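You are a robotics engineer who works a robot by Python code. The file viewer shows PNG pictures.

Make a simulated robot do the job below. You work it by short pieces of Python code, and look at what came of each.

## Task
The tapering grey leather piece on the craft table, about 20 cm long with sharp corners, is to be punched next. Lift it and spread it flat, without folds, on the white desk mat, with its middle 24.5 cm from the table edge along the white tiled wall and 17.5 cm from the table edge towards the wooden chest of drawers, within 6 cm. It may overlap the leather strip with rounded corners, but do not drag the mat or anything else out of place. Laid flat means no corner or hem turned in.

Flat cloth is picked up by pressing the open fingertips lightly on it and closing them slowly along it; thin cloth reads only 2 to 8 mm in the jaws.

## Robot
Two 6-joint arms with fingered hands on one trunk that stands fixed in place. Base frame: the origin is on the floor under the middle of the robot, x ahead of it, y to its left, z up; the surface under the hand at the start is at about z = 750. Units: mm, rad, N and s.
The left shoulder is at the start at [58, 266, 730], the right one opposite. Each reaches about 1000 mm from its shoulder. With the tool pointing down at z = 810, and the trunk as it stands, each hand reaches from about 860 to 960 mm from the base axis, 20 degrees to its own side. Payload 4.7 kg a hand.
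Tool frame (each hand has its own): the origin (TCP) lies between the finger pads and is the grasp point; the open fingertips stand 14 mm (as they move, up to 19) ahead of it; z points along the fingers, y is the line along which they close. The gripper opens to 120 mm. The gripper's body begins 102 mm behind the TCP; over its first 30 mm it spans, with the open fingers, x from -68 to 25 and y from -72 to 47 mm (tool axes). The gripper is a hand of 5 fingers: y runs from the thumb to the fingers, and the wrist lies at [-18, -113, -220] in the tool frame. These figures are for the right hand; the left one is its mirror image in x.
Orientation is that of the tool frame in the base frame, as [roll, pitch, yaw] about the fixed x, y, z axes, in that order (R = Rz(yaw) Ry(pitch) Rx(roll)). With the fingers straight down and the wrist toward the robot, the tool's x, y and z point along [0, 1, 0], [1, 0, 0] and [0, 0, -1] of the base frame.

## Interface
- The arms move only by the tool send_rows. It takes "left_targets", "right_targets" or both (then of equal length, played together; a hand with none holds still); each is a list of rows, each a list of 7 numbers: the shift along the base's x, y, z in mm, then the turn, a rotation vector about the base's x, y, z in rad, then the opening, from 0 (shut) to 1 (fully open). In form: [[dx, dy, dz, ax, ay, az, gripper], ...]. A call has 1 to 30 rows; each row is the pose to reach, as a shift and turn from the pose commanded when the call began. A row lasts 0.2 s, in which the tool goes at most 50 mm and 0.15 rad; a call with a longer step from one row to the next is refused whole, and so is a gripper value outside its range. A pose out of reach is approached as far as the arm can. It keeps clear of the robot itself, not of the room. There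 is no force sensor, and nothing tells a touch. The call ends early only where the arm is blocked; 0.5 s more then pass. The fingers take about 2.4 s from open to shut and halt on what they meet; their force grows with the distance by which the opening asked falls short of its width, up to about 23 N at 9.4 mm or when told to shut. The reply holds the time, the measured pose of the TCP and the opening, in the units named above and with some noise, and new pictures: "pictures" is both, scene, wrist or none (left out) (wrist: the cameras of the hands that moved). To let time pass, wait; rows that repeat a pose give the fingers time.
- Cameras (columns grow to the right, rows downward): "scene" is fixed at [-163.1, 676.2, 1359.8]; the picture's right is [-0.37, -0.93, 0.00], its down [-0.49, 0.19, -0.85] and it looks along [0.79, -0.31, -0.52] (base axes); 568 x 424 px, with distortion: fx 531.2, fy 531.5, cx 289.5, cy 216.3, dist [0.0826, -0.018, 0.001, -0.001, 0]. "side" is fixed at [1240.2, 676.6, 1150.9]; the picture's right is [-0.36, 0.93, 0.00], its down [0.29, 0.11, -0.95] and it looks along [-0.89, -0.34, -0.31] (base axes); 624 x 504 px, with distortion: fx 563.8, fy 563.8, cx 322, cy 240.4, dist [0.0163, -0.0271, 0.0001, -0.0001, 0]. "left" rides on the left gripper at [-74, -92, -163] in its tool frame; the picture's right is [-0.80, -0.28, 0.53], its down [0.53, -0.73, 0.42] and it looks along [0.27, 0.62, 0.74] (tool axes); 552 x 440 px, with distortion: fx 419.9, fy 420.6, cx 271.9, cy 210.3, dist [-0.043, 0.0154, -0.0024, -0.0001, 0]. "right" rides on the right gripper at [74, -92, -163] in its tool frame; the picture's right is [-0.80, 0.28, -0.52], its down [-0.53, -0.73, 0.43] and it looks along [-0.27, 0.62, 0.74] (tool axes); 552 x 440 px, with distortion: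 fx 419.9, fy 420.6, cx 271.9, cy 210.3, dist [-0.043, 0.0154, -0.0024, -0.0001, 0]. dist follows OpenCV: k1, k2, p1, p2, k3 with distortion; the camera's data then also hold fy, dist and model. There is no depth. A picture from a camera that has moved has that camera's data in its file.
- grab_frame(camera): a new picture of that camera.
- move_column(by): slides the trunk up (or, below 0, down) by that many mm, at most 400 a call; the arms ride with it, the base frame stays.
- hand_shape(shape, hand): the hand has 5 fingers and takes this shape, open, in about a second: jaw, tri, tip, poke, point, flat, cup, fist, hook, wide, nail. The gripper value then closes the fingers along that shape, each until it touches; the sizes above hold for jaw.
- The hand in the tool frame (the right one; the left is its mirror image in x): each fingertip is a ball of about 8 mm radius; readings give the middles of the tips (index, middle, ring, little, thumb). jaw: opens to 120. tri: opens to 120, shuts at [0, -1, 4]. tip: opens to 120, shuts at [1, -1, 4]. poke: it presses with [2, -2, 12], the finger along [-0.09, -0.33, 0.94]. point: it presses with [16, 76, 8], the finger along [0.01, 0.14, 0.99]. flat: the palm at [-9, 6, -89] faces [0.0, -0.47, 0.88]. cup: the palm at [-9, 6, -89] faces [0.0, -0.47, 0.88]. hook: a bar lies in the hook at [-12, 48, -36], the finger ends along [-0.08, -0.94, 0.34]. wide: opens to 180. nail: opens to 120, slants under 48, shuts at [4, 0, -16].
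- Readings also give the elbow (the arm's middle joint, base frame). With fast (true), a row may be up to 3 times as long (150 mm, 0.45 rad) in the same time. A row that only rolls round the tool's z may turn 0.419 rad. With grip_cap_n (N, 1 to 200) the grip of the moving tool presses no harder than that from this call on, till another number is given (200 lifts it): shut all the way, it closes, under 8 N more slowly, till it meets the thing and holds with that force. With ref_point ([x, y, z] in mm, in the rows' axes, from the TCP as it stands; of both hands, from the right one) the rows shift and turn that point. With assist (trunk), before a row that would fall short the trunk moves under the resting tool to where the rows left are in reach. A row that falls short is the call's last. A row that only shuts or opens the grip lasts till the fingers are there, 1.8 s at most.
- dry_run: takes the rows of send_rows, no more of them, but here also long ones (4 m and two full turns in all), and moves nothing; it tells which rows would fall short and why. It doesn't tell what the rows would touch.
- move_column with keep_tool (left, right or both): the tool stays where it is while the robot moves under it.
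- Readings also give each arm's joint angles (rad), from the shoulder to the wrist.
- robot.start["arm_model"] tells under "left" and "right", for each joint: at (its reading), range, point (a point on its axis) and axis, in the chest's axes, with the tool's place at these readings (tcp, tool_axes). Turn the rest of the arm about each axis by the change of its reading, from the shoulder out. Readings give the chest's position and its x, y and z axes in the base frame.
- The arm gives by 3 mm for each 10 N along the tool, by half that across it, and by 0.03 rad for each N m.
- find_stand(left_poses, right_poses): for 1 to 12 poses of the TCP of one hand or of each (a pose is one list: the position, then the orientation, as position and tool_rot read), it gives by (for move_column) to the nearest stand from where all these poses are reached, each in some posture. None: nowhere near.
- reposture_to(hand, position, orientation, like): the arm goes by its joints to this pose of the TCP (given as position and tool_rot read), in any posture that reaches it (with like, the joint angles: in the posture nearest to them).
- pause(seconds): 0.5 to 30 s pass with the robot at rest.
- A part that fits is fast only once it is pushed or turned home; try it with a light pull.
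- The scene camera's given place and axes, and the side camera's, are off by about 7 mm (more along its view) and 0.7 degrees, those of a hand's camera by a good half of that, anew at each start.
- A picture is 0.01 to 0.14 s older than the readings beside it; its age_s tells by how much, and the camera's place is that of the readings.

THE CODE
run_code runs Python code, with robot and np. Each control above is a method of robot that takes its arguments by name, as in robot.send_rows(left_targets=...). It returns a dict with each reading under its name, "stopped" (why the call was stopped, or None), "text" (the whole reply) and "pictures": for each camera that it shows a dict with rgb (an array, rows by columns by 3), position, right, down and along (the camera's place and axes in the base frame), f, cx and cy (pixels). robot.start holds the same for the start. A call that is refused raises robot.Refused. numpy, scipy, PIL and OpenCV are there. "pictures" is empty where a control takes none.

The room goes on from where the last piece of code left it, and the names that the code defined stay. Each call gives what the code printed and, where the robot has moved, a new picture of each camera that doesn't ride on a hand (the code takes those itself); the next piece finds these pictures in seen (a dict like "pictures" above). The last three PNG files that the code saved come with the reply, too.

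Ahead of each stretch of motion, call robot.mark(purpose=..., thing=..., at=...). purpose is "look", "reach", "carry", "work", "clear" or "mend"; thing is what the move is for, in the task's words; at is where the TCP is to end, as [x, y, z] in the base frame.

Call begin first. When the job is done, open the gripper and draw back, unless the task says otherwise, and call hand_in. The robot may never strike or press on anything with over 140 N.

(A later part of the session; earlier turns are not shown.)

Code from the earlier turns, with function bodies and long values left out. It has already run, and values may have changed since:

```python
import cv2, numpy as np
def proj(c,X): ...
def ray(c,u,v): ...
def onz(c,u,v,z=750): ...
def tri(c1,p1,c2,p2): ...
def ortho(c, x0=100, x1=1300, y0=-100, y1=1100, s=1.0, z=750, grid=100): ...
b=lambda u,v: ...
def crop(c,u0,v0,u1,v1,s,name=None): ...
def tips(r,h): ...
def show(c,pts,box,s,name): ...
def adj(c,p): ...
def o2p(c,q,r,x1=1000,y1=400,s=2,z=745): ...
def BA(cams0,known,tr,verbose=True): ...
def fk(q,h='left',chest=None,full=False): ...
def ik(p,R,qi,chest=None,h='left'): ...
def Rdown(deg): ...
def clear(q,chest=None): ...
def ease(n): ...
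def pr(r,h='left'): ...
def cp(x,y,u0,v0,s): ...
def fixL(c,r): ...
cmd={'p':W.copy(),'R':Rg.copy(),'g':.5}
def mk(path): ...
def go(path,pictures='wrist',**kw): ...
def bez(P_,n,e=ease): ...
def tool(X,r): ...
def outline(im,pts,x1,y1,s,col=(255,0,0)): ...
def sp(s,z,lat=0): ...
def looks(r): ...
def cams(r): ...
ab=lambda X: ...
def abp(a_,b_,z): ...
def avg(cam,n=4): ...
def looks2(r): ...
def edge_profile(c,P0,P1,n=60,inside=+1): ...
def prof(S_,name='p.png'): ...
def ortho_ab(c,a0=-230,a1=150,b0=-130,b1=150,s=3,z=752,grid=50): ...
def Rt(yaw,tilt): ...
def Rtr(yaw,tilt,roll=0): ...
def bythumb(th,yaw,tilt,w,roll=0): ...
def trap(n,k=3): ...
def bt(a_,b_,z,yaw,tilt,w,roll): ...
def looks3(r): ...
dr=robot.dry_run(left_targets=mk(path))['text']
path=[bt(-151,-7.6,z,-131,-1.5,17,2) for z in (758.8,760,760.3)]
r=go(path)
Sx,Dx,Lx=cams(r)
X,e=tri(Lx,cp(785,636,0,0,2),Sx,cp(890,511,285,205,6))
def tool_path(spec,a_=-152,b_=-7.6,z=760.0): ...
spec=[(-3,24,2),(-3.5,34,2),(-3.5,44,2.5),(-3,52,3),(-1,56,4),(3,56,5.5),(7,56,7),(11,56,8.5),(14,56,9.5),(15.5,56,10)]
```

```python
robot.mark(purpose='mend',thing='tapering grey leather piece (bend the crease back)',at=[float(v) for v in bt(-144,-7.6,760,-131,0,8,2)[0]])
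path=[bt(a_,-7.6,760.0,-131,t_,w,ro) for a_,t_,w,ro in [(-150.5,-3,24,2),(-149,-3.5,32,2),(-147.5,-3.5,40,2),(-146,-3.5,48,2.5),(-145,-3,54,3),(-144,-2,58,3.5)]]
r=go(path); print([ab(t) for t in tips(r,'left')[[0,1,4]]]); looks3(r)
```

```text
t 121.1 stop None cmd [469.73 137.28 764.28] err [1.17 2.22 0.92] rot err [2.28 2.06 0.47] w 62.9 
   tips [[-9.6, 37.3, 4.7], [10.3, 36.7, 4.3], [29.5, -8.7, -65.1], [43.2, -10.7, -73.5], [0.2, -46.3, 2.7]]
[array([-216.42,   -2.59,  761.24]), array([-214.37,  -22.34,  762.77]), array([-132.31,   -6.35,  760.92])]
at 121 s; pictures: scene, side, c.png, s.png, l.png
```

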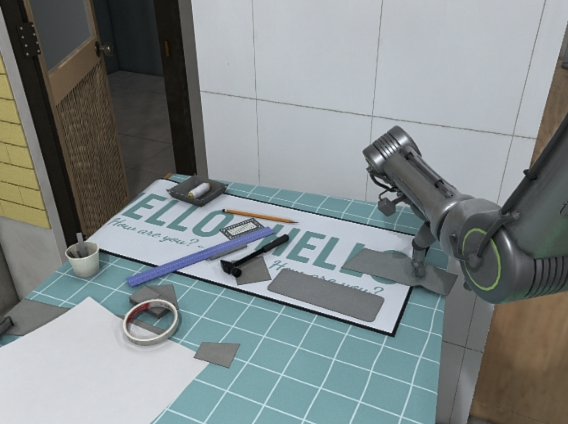

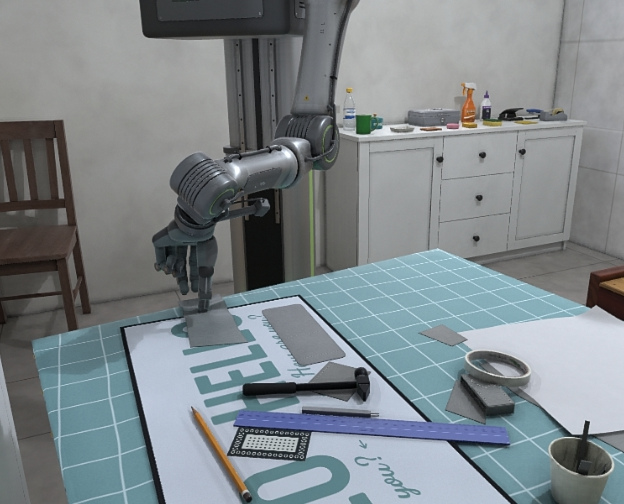

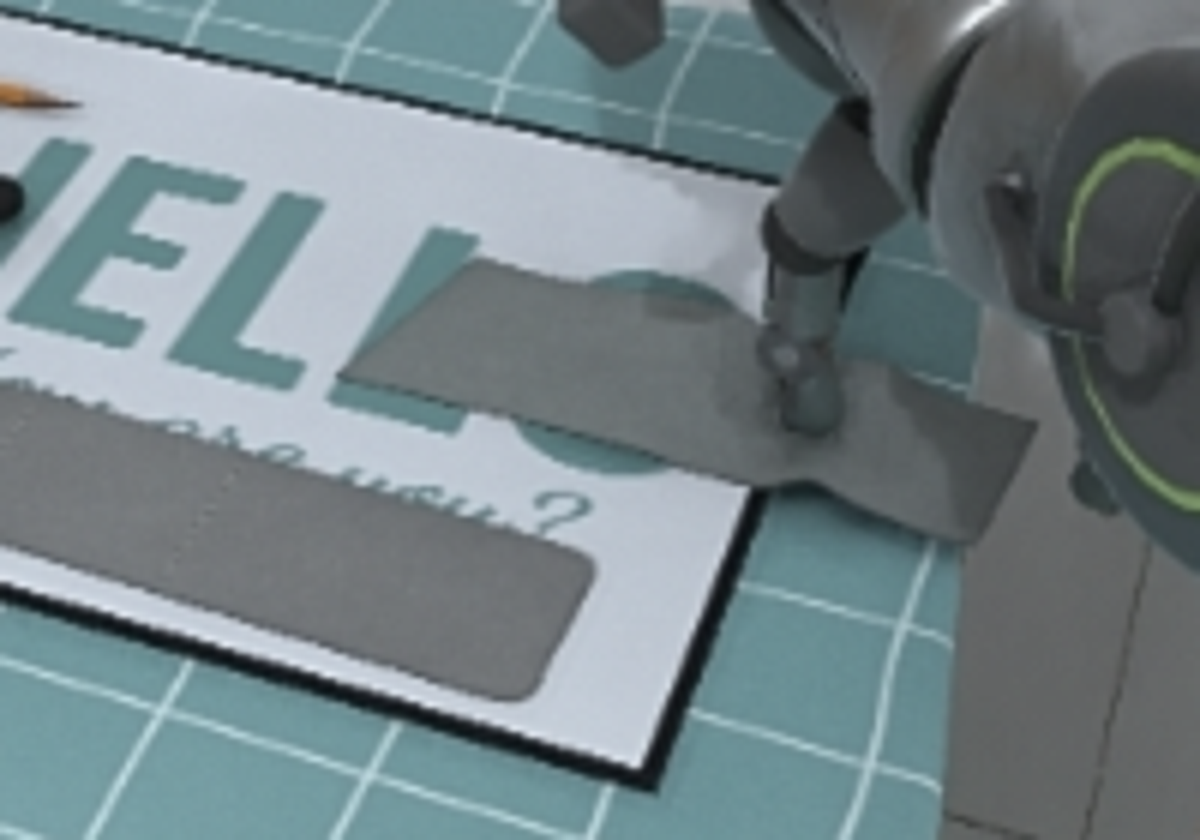

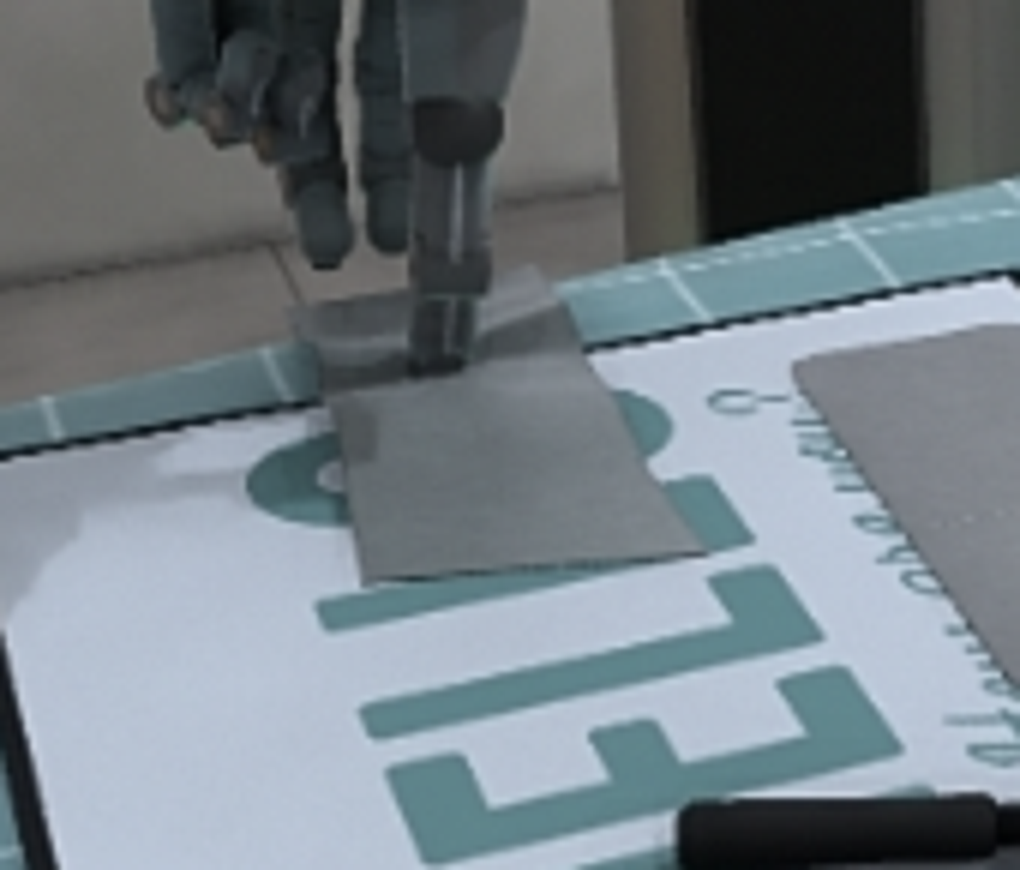

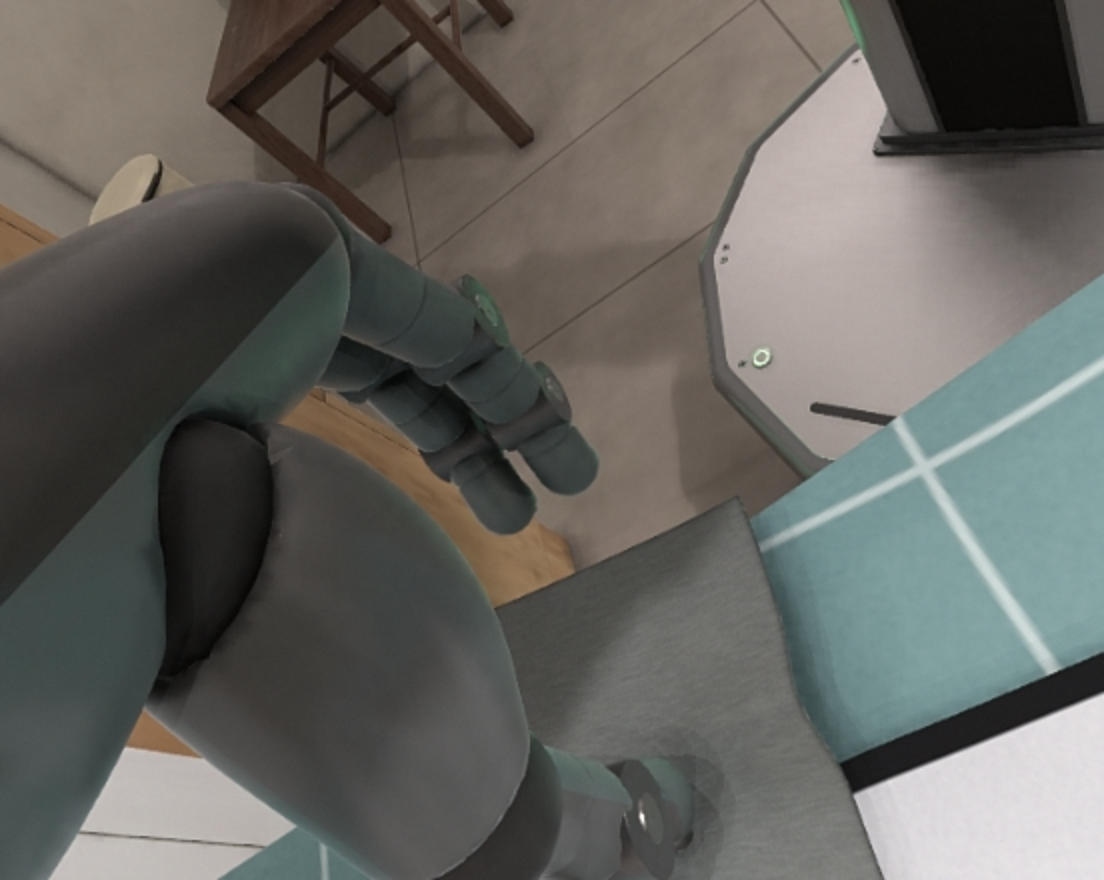

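```python
Sx,Dx,Lx=cams(r)
X,e=tri(Lx,cp(738,496,0,0,2),Sx,cp(975,545,285,205,6)); print('nearB',ab(X),e)
X,e=tri(Dx,cp(290,307,130,250,6),Sx,cp(1038,422,285,205,6)); print('nearA',ab(X),e)
X,e=tri(Lx,cp(803,712,0,0,2),Sx,cp(812,480,285,205,6)); print('crestB',ab(X),e)
def bt2(a_,b_,z,yaw,tilt,w,roll,ty,tz=2.7):
    R=Rtr(yaw,tilt,roll); return (abp(a_,b_,z)-R@np.array([0,ty,tz]),R,w/120)
print(ab(cmd['p']+cmd['R']@np.array([0,-46.3,2.7])))
path=[bt2(a_,-7.6,z,-131,t_,58,ro,-46.3) for a_,z,t_,ro in [(-135,760,-0.5,4),(-136,760,3,5),(-137,760,7,6),(-138,759.8,11,7),(-139,759.6,14,7.5),(-139.5,759.5,15,8)]]
print(robot.dry_run(left_targets=mk(path))['text'])
```

```text
nearB [-189.25   34.28  754.55] [np.float64(1.61424749561234), np.float64(1.614247495612341)]
nearA [-194.99  -36.04  751.05] [np.float64(0.058901879382697496), np.float64(0.058901879382585474)]
crestB [-140.13   29.84  758.44] [np.float64(0.5666955421703701), np.float64(0.5666955421703845)]
[-134.72   -6.93  759.97]
every row is in reach
left fingertips at the last pose, as now bent (base frame): [[438.0, 116.0, 734.0], [452.0, 103.0, 737.0], [476.0, 116.0, 819.0], [485.0, 107.0, 828.0], [497.0, 170.0, 759.0]]
at 121 s; pictures: scene, side
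```

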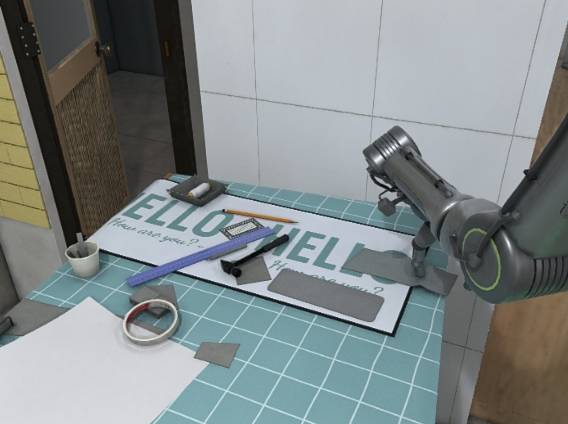

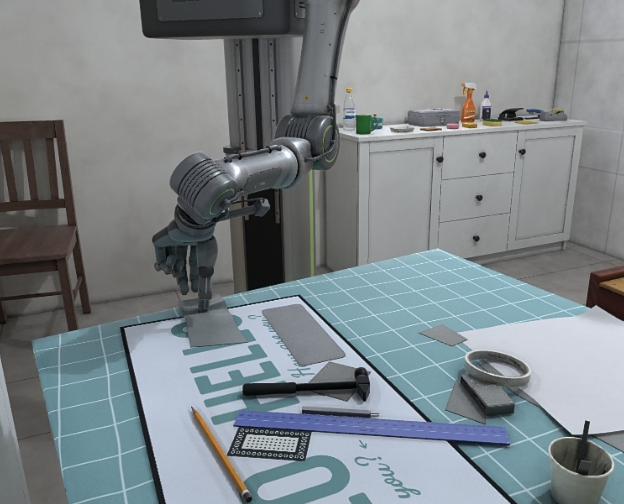

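```python
path=[bt2(a_,-7.6,z,-131,t_,58,ro,-46.3) for a_,z,t_,ro in [(-135.5,760,-0.5,4),(-137,759.8,3,5),(-138.5,759.5,7,6),(-140,759.2,11,7),(-141,758.9,14,7.5),(-141.5,758.8,15,8)]]
dr=robot.dry_run(left_targets=mk(path))['text']; print(dr)
if dr.startswith('every row'):
    r=go(path); print([ab(t) for t in tips(r,'left')[[0,1,4]]]); looks3(r)
```

```text
every row is in reach
left fingertips at the last pose, as now bent (base frame): [[437.0, 115.0, 734.0], [451.0, 101.0, 736.0], [475.0, 115.0, 819.0], [483.0, 105.0, 827.0], [496.0, 168.0, 758.0]]
t 122.8 stop None cmd [465.75 132.73 749.4 ] err [1.15 3.97 2.7 ] rot err [ 8.62 -1.42  3.91] w 58.2 
   tips [[-9.6, 37.3, 4.7], [10.3, 36.7, 4.3], [29.5, -8.7, -65.1], [43.2, -10.7, -73.5], [-0.1, -38.5, 3.8]]
[array([-218.14,   -2.03,  736.44]), array([-216.95,  -21.66,  739.57]), array([-145.16,   -6.05,  758.7 ])]
at 123 s; pictures: scene, side, c.png, s.png, l.png
```

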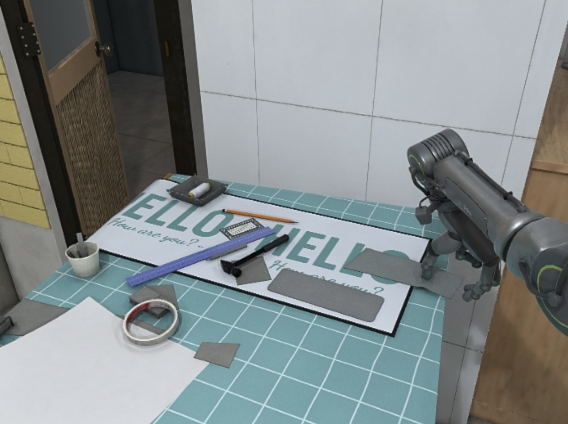

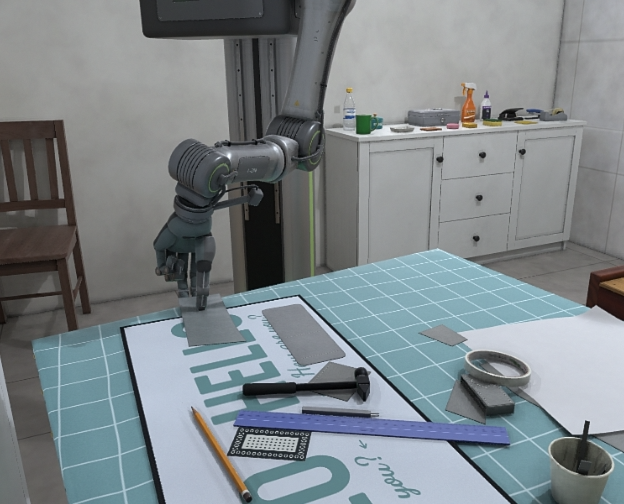

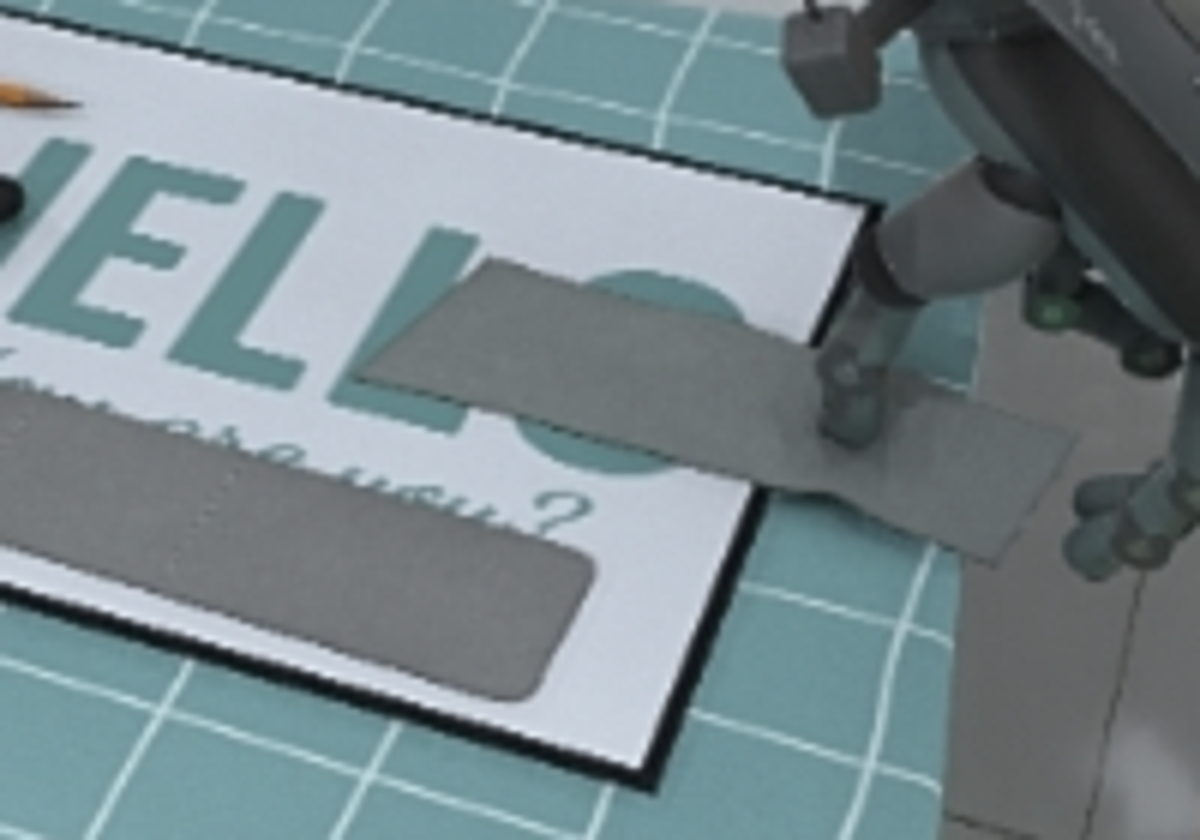

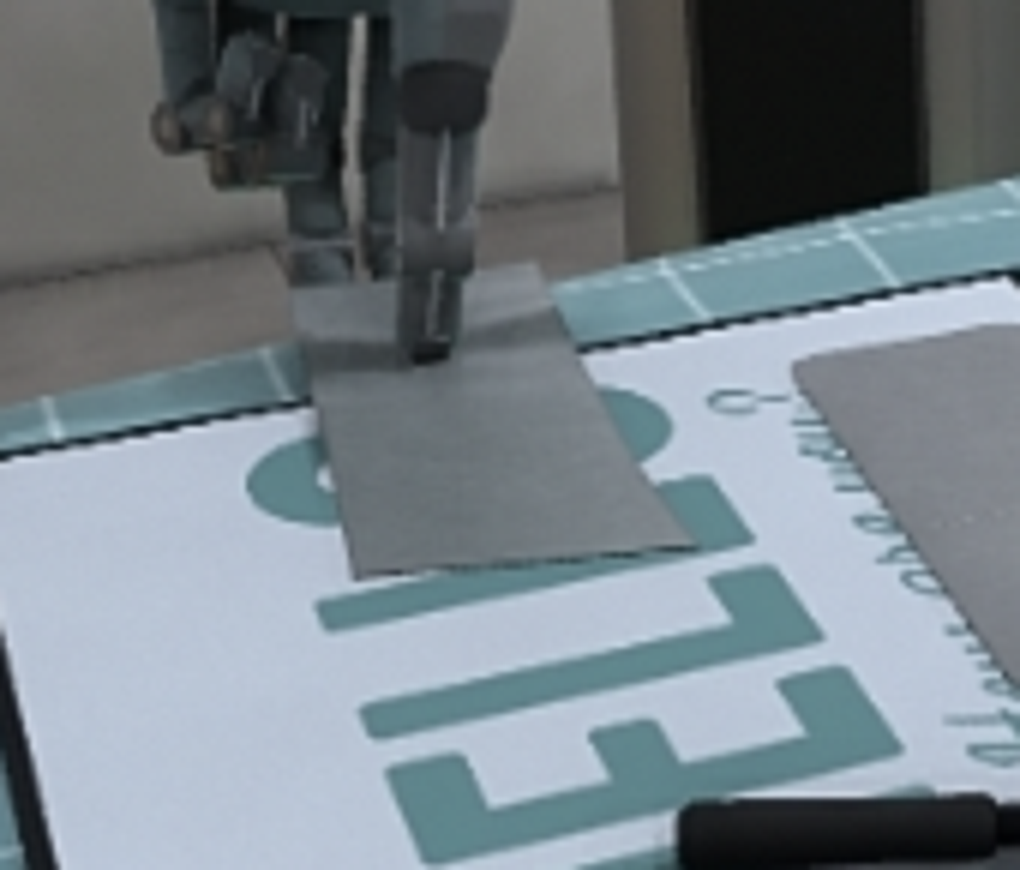

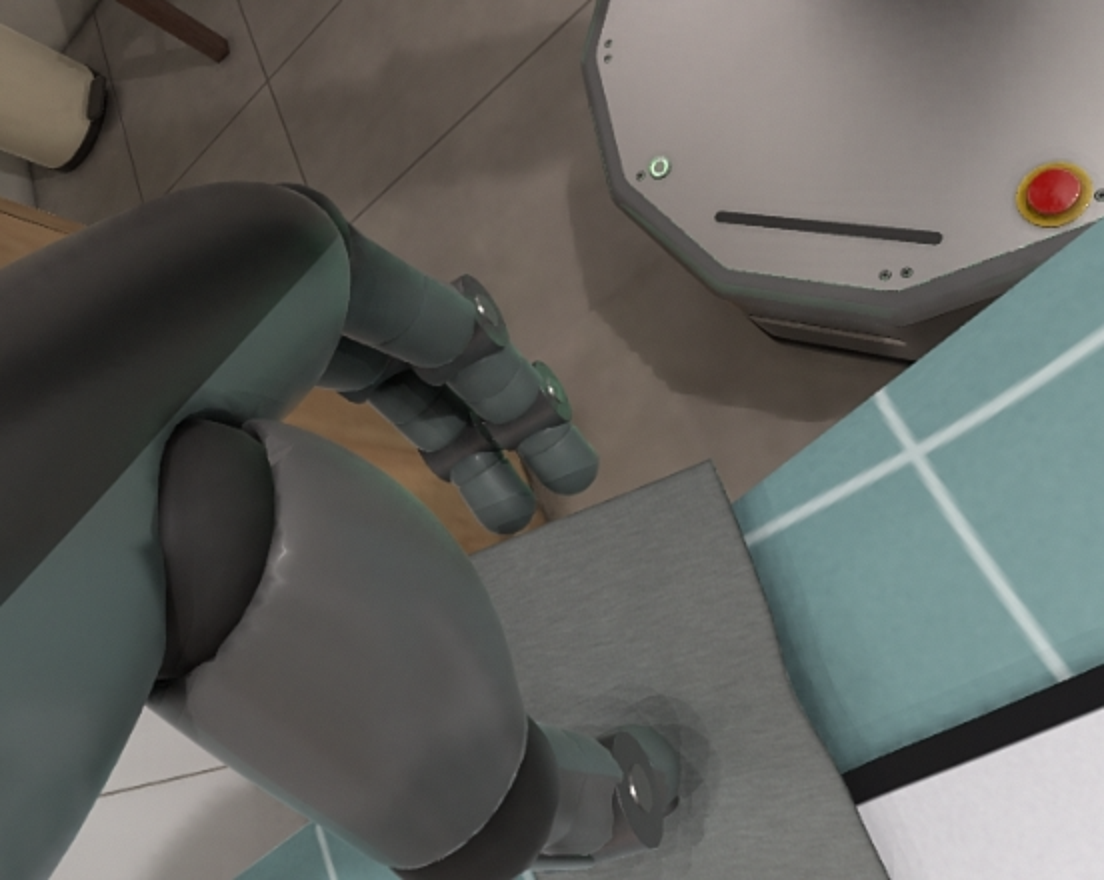

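```python
th=ab(cmd['p']+cmd['R']@np.array([0,-38.5,3.8])); print(th)
def bt3(z,t_,w,ro,da=0): return bt2(th[0]+da,th[1],z,-131,t_,w,ro,-(w/2+9.3),3.8)
z0=th[2]
path=[bt3(z0+dz,t_,w,ro) for dz,t_,w,ro in [(0.3,15,52,7.5),(0.6,15,46,7),(0.8,14,42,6.5),(1.2,11,39,5.5),(1.8,7,37,4.5),(2.4,3,35,3.5),(3,-1,32,2.5),(3.4,-3.5,28,2)]]
dr=robot.dry_run(left_targets=mk(path))['text']; print(dr)
if dr.startswith('every row'):
    r=go(path); print([ab(t) for t in tips(r,'left')[[0,1,4]]]); looks3(r)
```

```text
[-148.72   -8.26  755.73]
every row is in reach
left fingertips at the last pose, as now bent (base frame): [[444.0, 124.0, 761.0], [459.0, 111.0, 762.0], [505.0, 138.0, 830.0], [516.0, 130.0, 838.0], [502.0, 175.0, 758.0]]
t 125.1 stop None cmd [475.98 143.89 764.34] err [-0.28 -0.09  1.36] rot err [-0.26 -2.63 -0.49] w 27.8 
   tips [[-10.2, 21.8, 5.5], [10.1, 21.9, 4.8], [29.5, -8.7, -65.1], [44.5, -8.5, -74.3], [0.1, -23.0, 3.7]]
[array([-194.72,   -1.16,  761.13]), array([-193.33,  -21.38,  762.59]), array([-149.26,   -8.26,  760.64])]
at 125 s; pictures: scene, side, c.png, s.png, l.png
```

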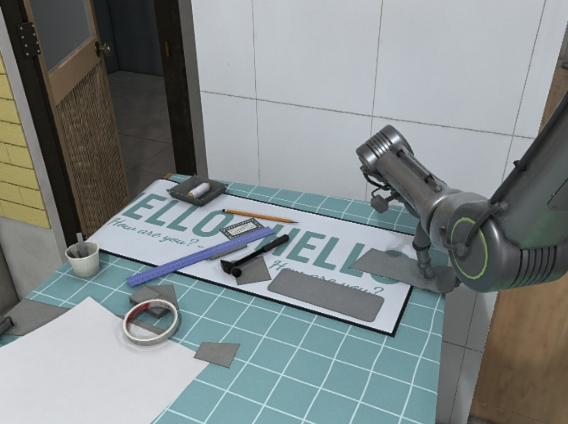

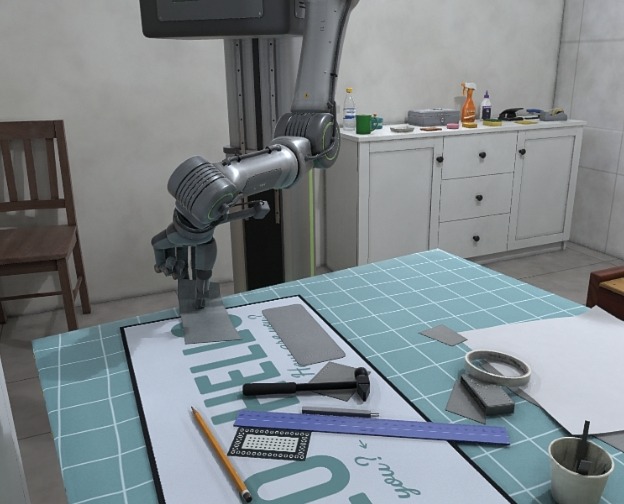

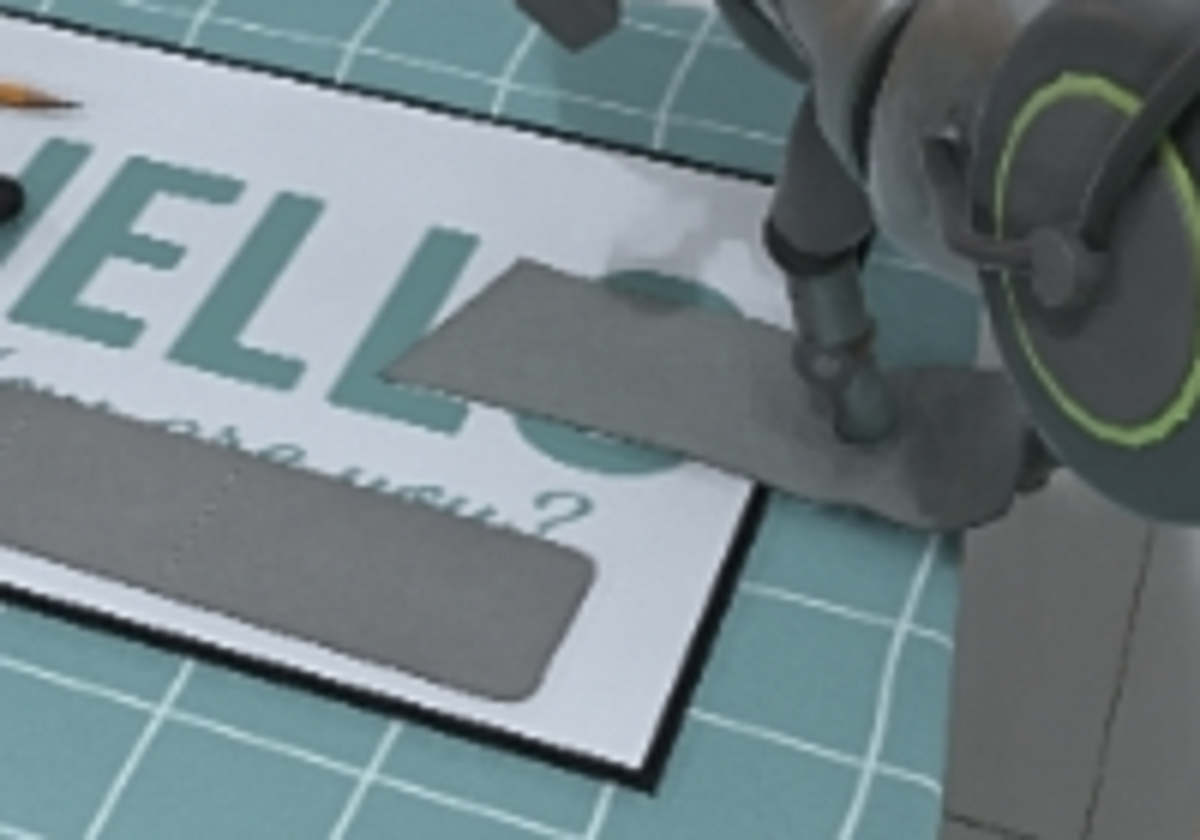

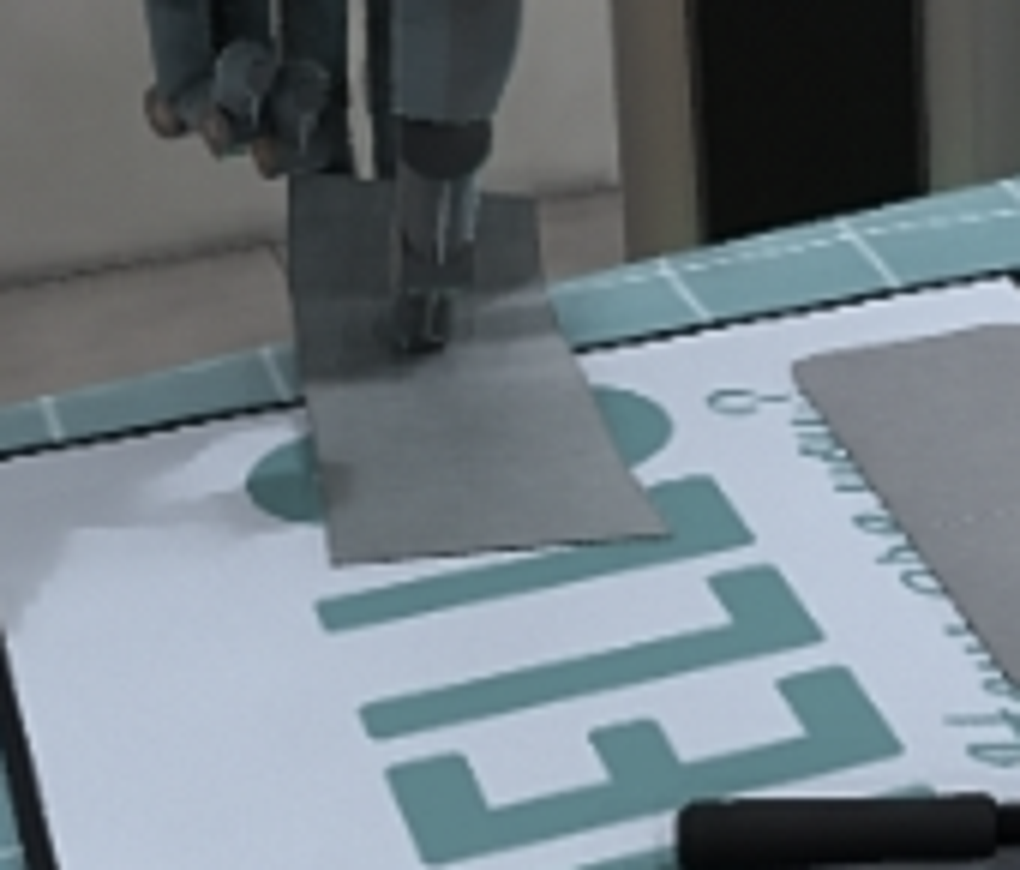

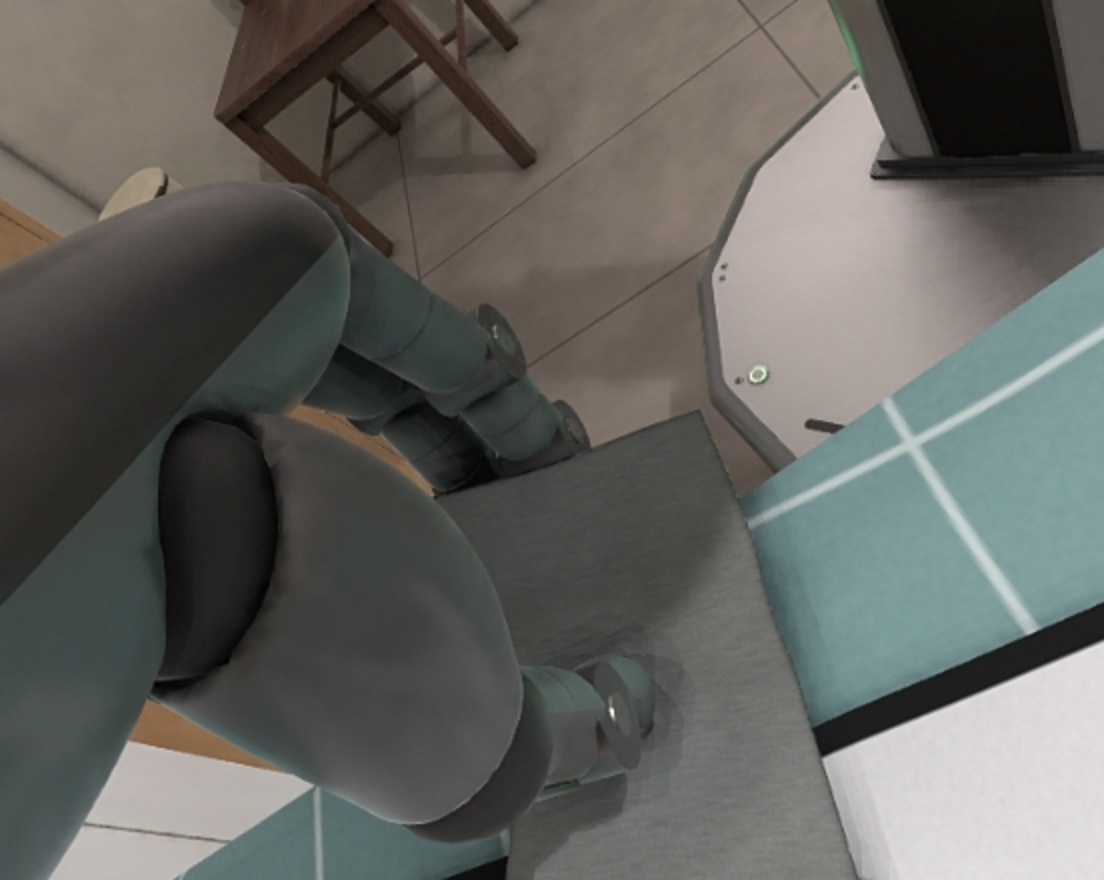

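```python
Sx,Dx,Lx=cams(r)
X,e=tri(Lx,cp(699,409,0,0,2),Dx,cp(536,197,130,250,6)); print('nearB',ab(X),e)
path=[bt3(z0+dz,t_,w,ro) for dz,t_,w,ro in [(3.5,-4.5,23,2),(3.6,-5,18,2),(3.6,-5,13,2),(3.6,-4.5,9,2)]]
r=go(path); print([ab(t) for t in tips(r,'left')[[0,1,4]]]); looks3(r)
```

```text
nearB [-196.76   37.54  773.58] [np.float64(2.1026407433295766), np.float64(2.1026407433295646)]
t 126.5 stop None cmd [482.26 151.11 764.2 ] err [-0.66  1.39  0.4 ] rot err [-4.11  5.94 -2.39] w 10.0 
   tips [[-10.2, 12.3, 3.6], [11.2, 9.3, 2.0], [29.0, -8.2, -76.0], [43.0, -7.6, -83.0], [-2.0, -2.1, -1.7]]
[array([-174.89,    1.58,  761.73]), array([-170.27,  -19.49,  763.77]), array([-159.55,   -5.42,  766.05])]
at 127 s; pictures: scene, side, c.png, s.png, l.png
```

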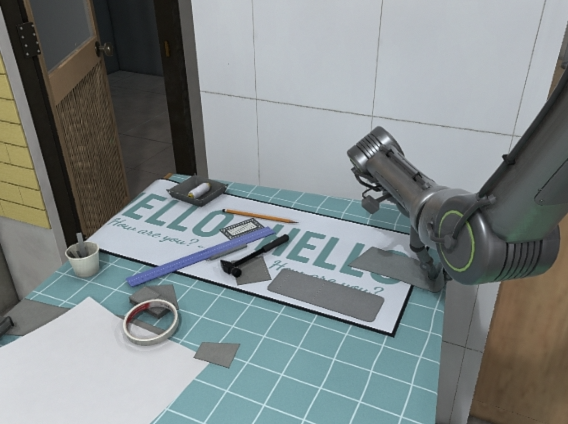

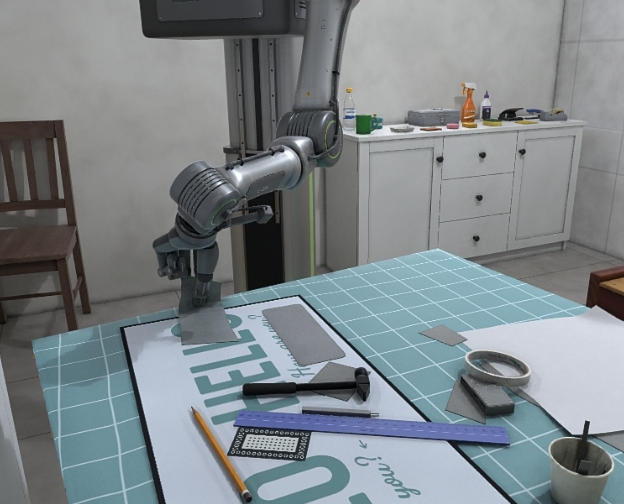

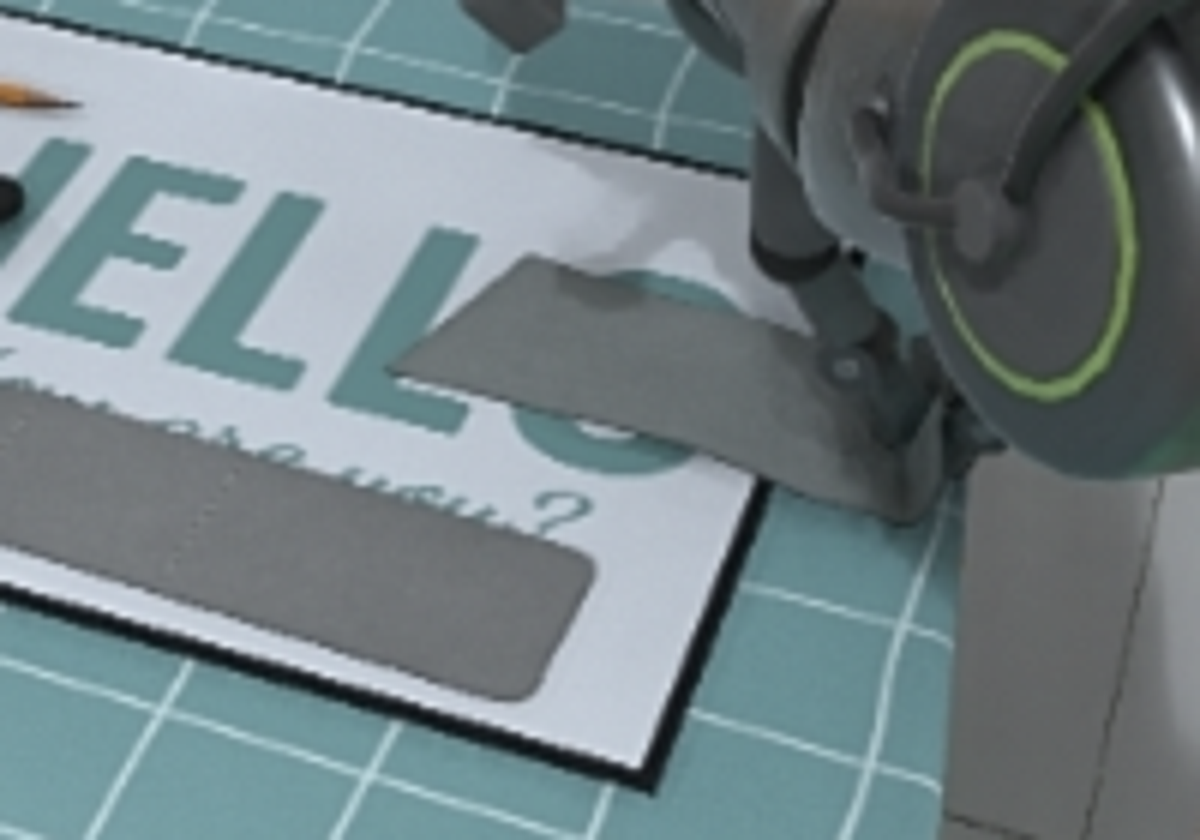

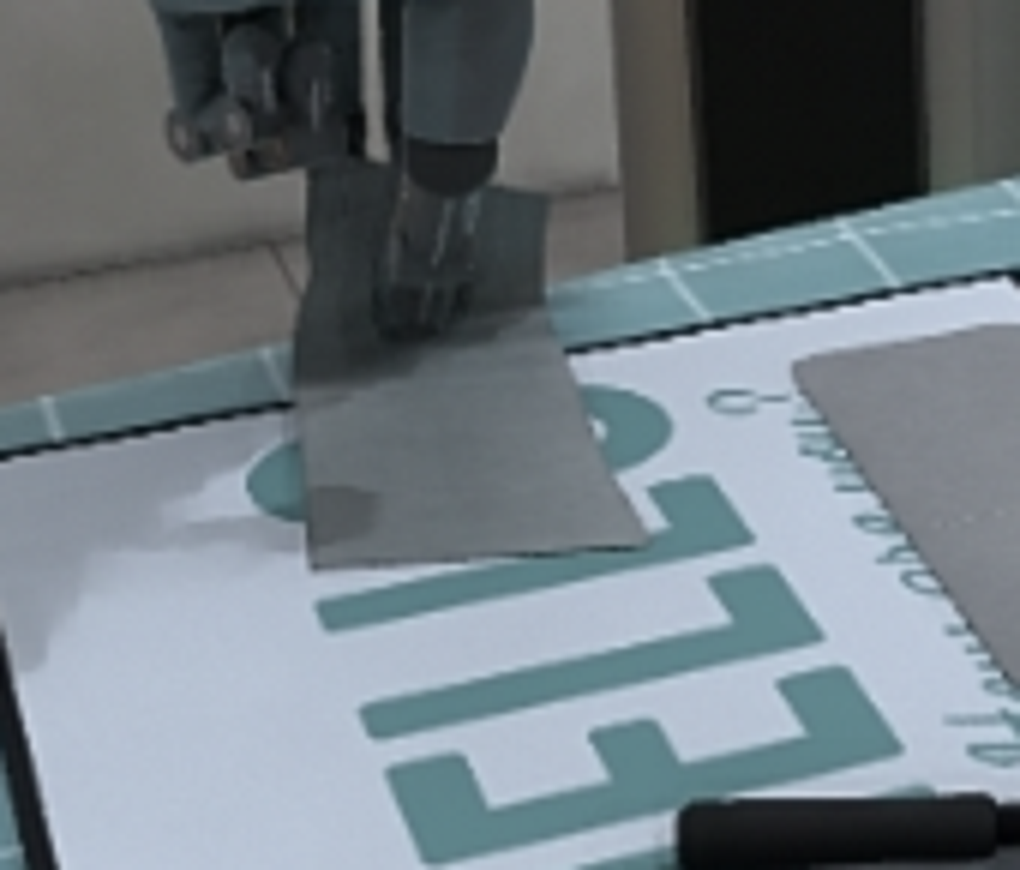

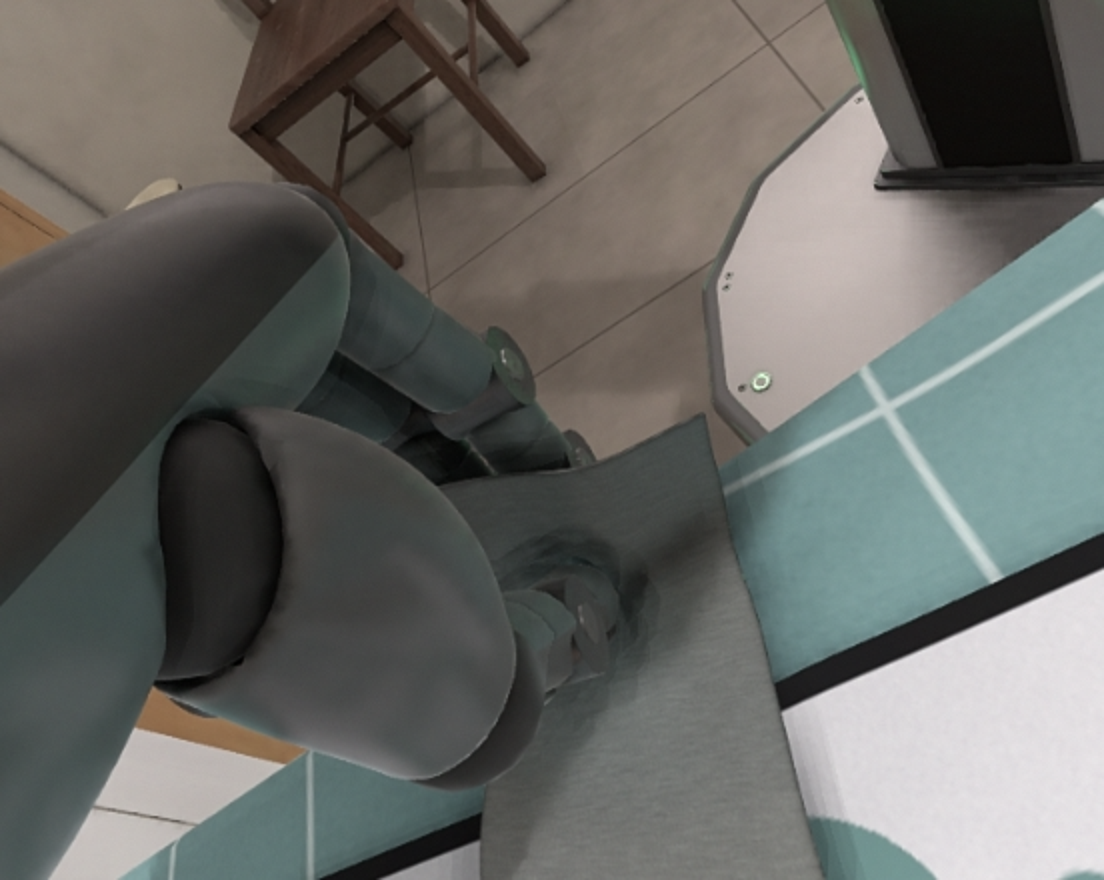

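```python
path=[bt2(a_,th[1],z,-131,t_,w,ro,-(w/2+9.3),3.8) for a_,z,t_,w,ro in [(-153,759.4,-4,17,2),(-157,759.4,-3,26,2),(-159,759.4,-2,35,2),(-160,759.4,-1,44,2.5),(-160,759.4,0,53,3),(-160,759.4,0,62,3)]]
dr=robot.dry_run(left_targets=mk(path))['text']; print(dr)
if dr.startswith('every row'):
    r=go(path); print([ab(t) for t in tips(r,'left')[[0,1,4]]]); looks3(r)
```

```text
every row is in reach
left fingertips at the last pose, as now bent (base frame): [[442.0, 122.0, 758.0], [458.0, 109.0, 760.0], [481.0, 113.0, 838.0], [491.0, 105.0, 845.0], [463.0, 131.0, 760.0]]
t 129.3 stop None cmd [456.62 122.93 763.19] err [0.98 1.57 1.01] rot err [-2.28 -0.19 -2.5 ] w 64.9 
   tips [[-10.4, 38.0, 5.1], [11.3, 38.9, 4.7], [29.7, -7.0, -66.6], [42.9, -10.0, -74.5], [-0.3, -45.6, 2.2]]
[array([-237.01,   -2.92,  758.61]), array([-236.45,  -24.58,  760.18]), array([-152.93,   -7.2 ,  761.91])]
at 130 s; pictures: scene, side, c.png, s.png, l.png
```

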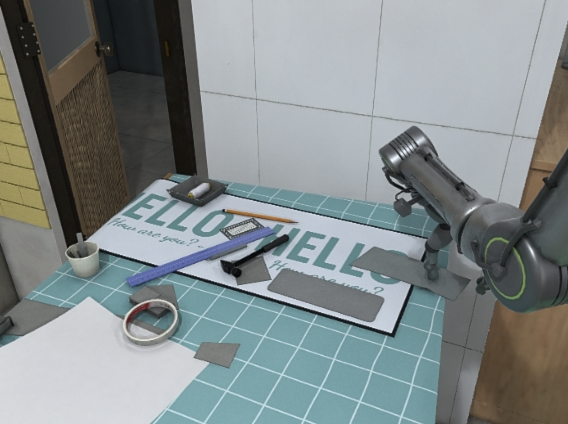

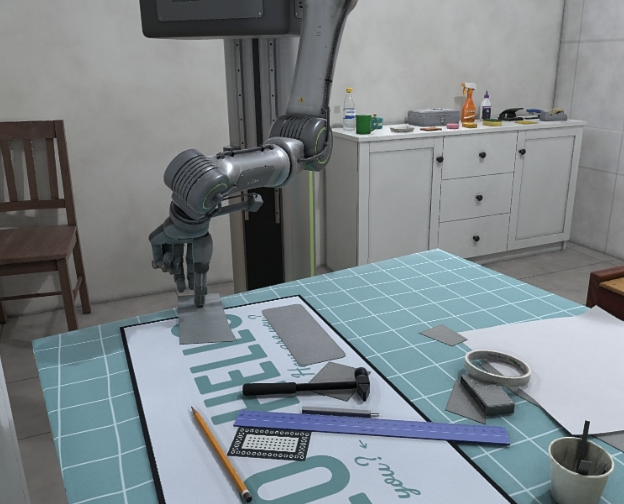

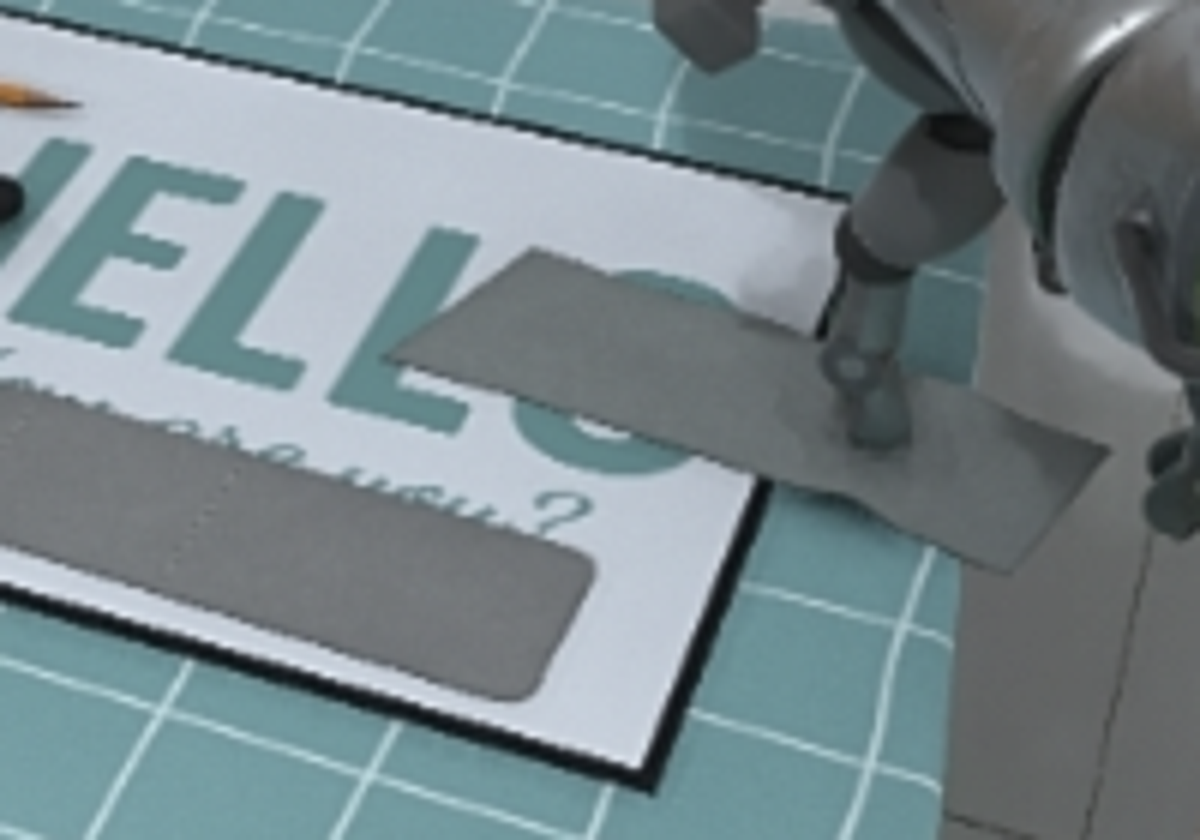

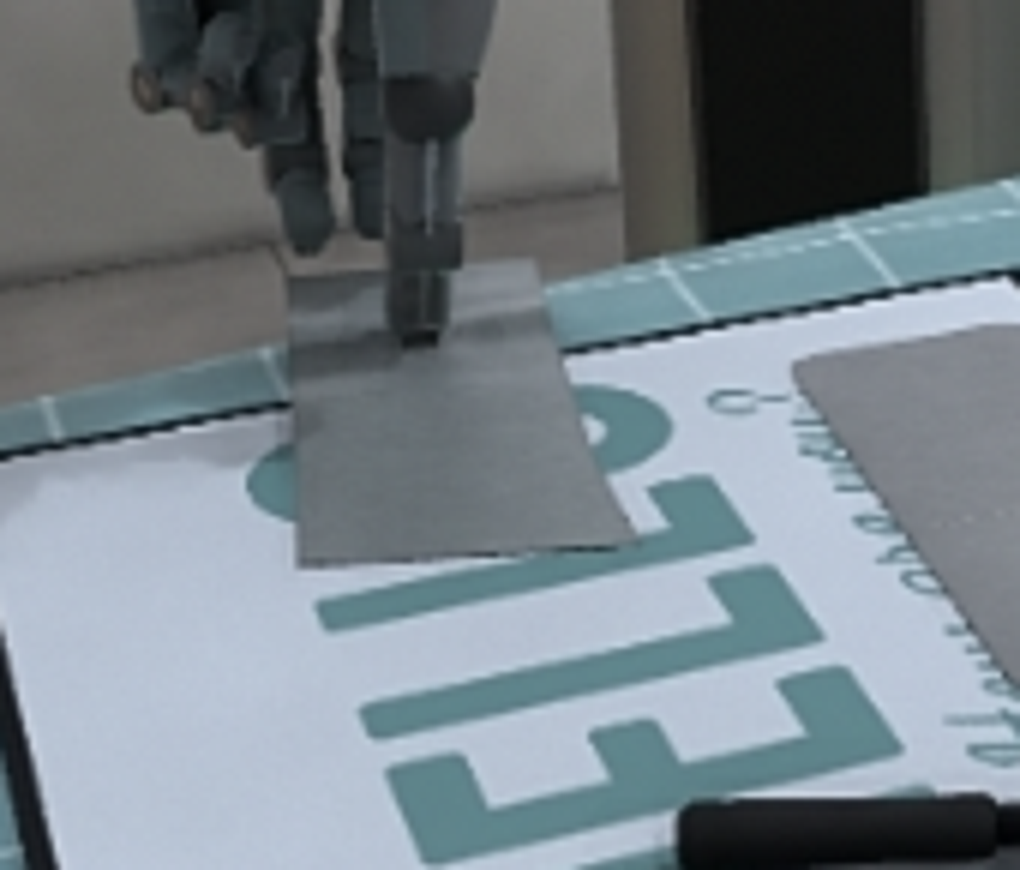

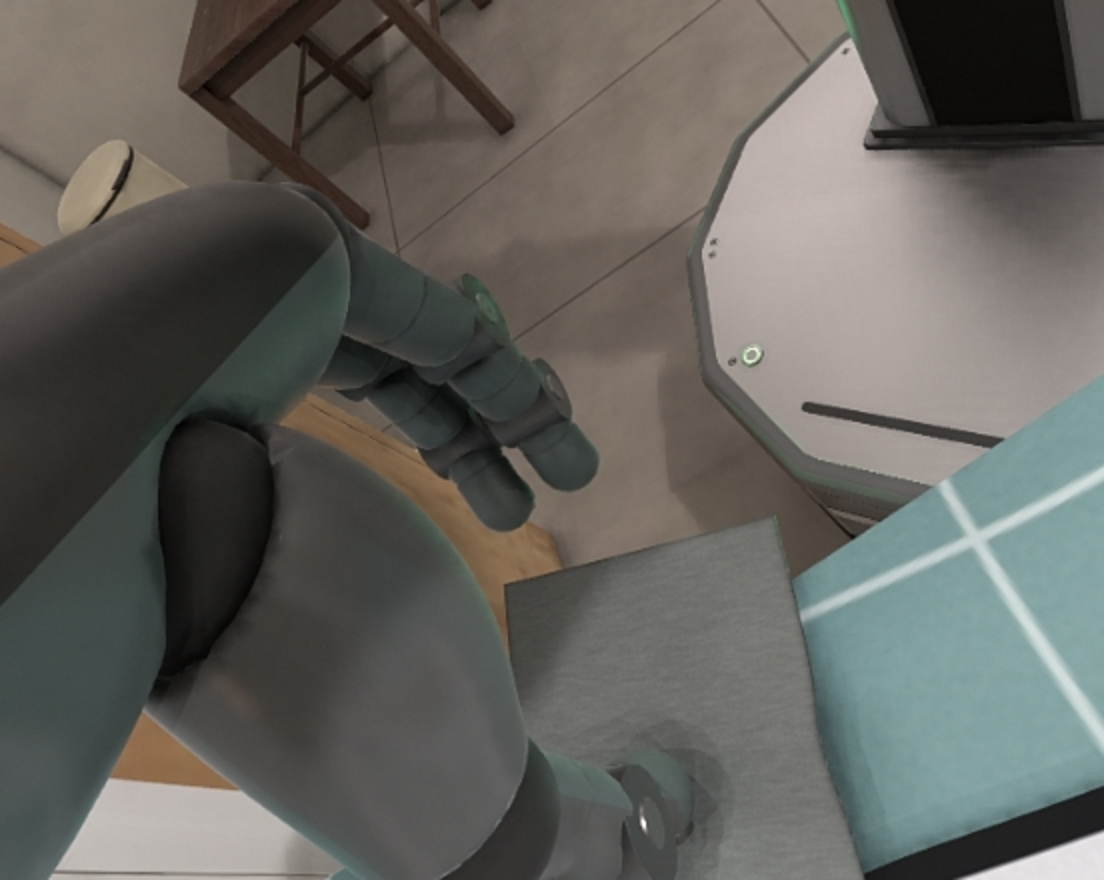

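```python
path=[bt2(a_,b_,z,-133,0,w,3,-(w/2+9.3),3.8) for a_,b_,z,w in [(-160,-8.3,763,62),(-158,-8.3,770,66),(-150,-8.5,777,70),(-140,-9,779,73),(-133,-9.5,779,76)]]
r=go(path); print([ab(t) for t in tips(r,'left')[[0,1,4]]]); looks3(r)
```

```text
t 131.1 stop None cmd [470.78 136.97 782.79] err [-0.68  1.13 -0.39] rot err [-2.33  1.29  3.36] w 75.0 
   tips [[-10.9, 46.6, 4.7], [10.6, 46.5, 4.3], [29.7, -7.0, -66.6], [42.9, -10.0, -74.5], [0.1, -47.1, 4.0]]
[array([-226.94,   -0.83,  777.25]), array([-226.02,  -22.25,  778.79]), array([-132.89,   -8.18,  778.29])]
at 131 s; pictures: scene, side, c.png, s.png, l.png
```

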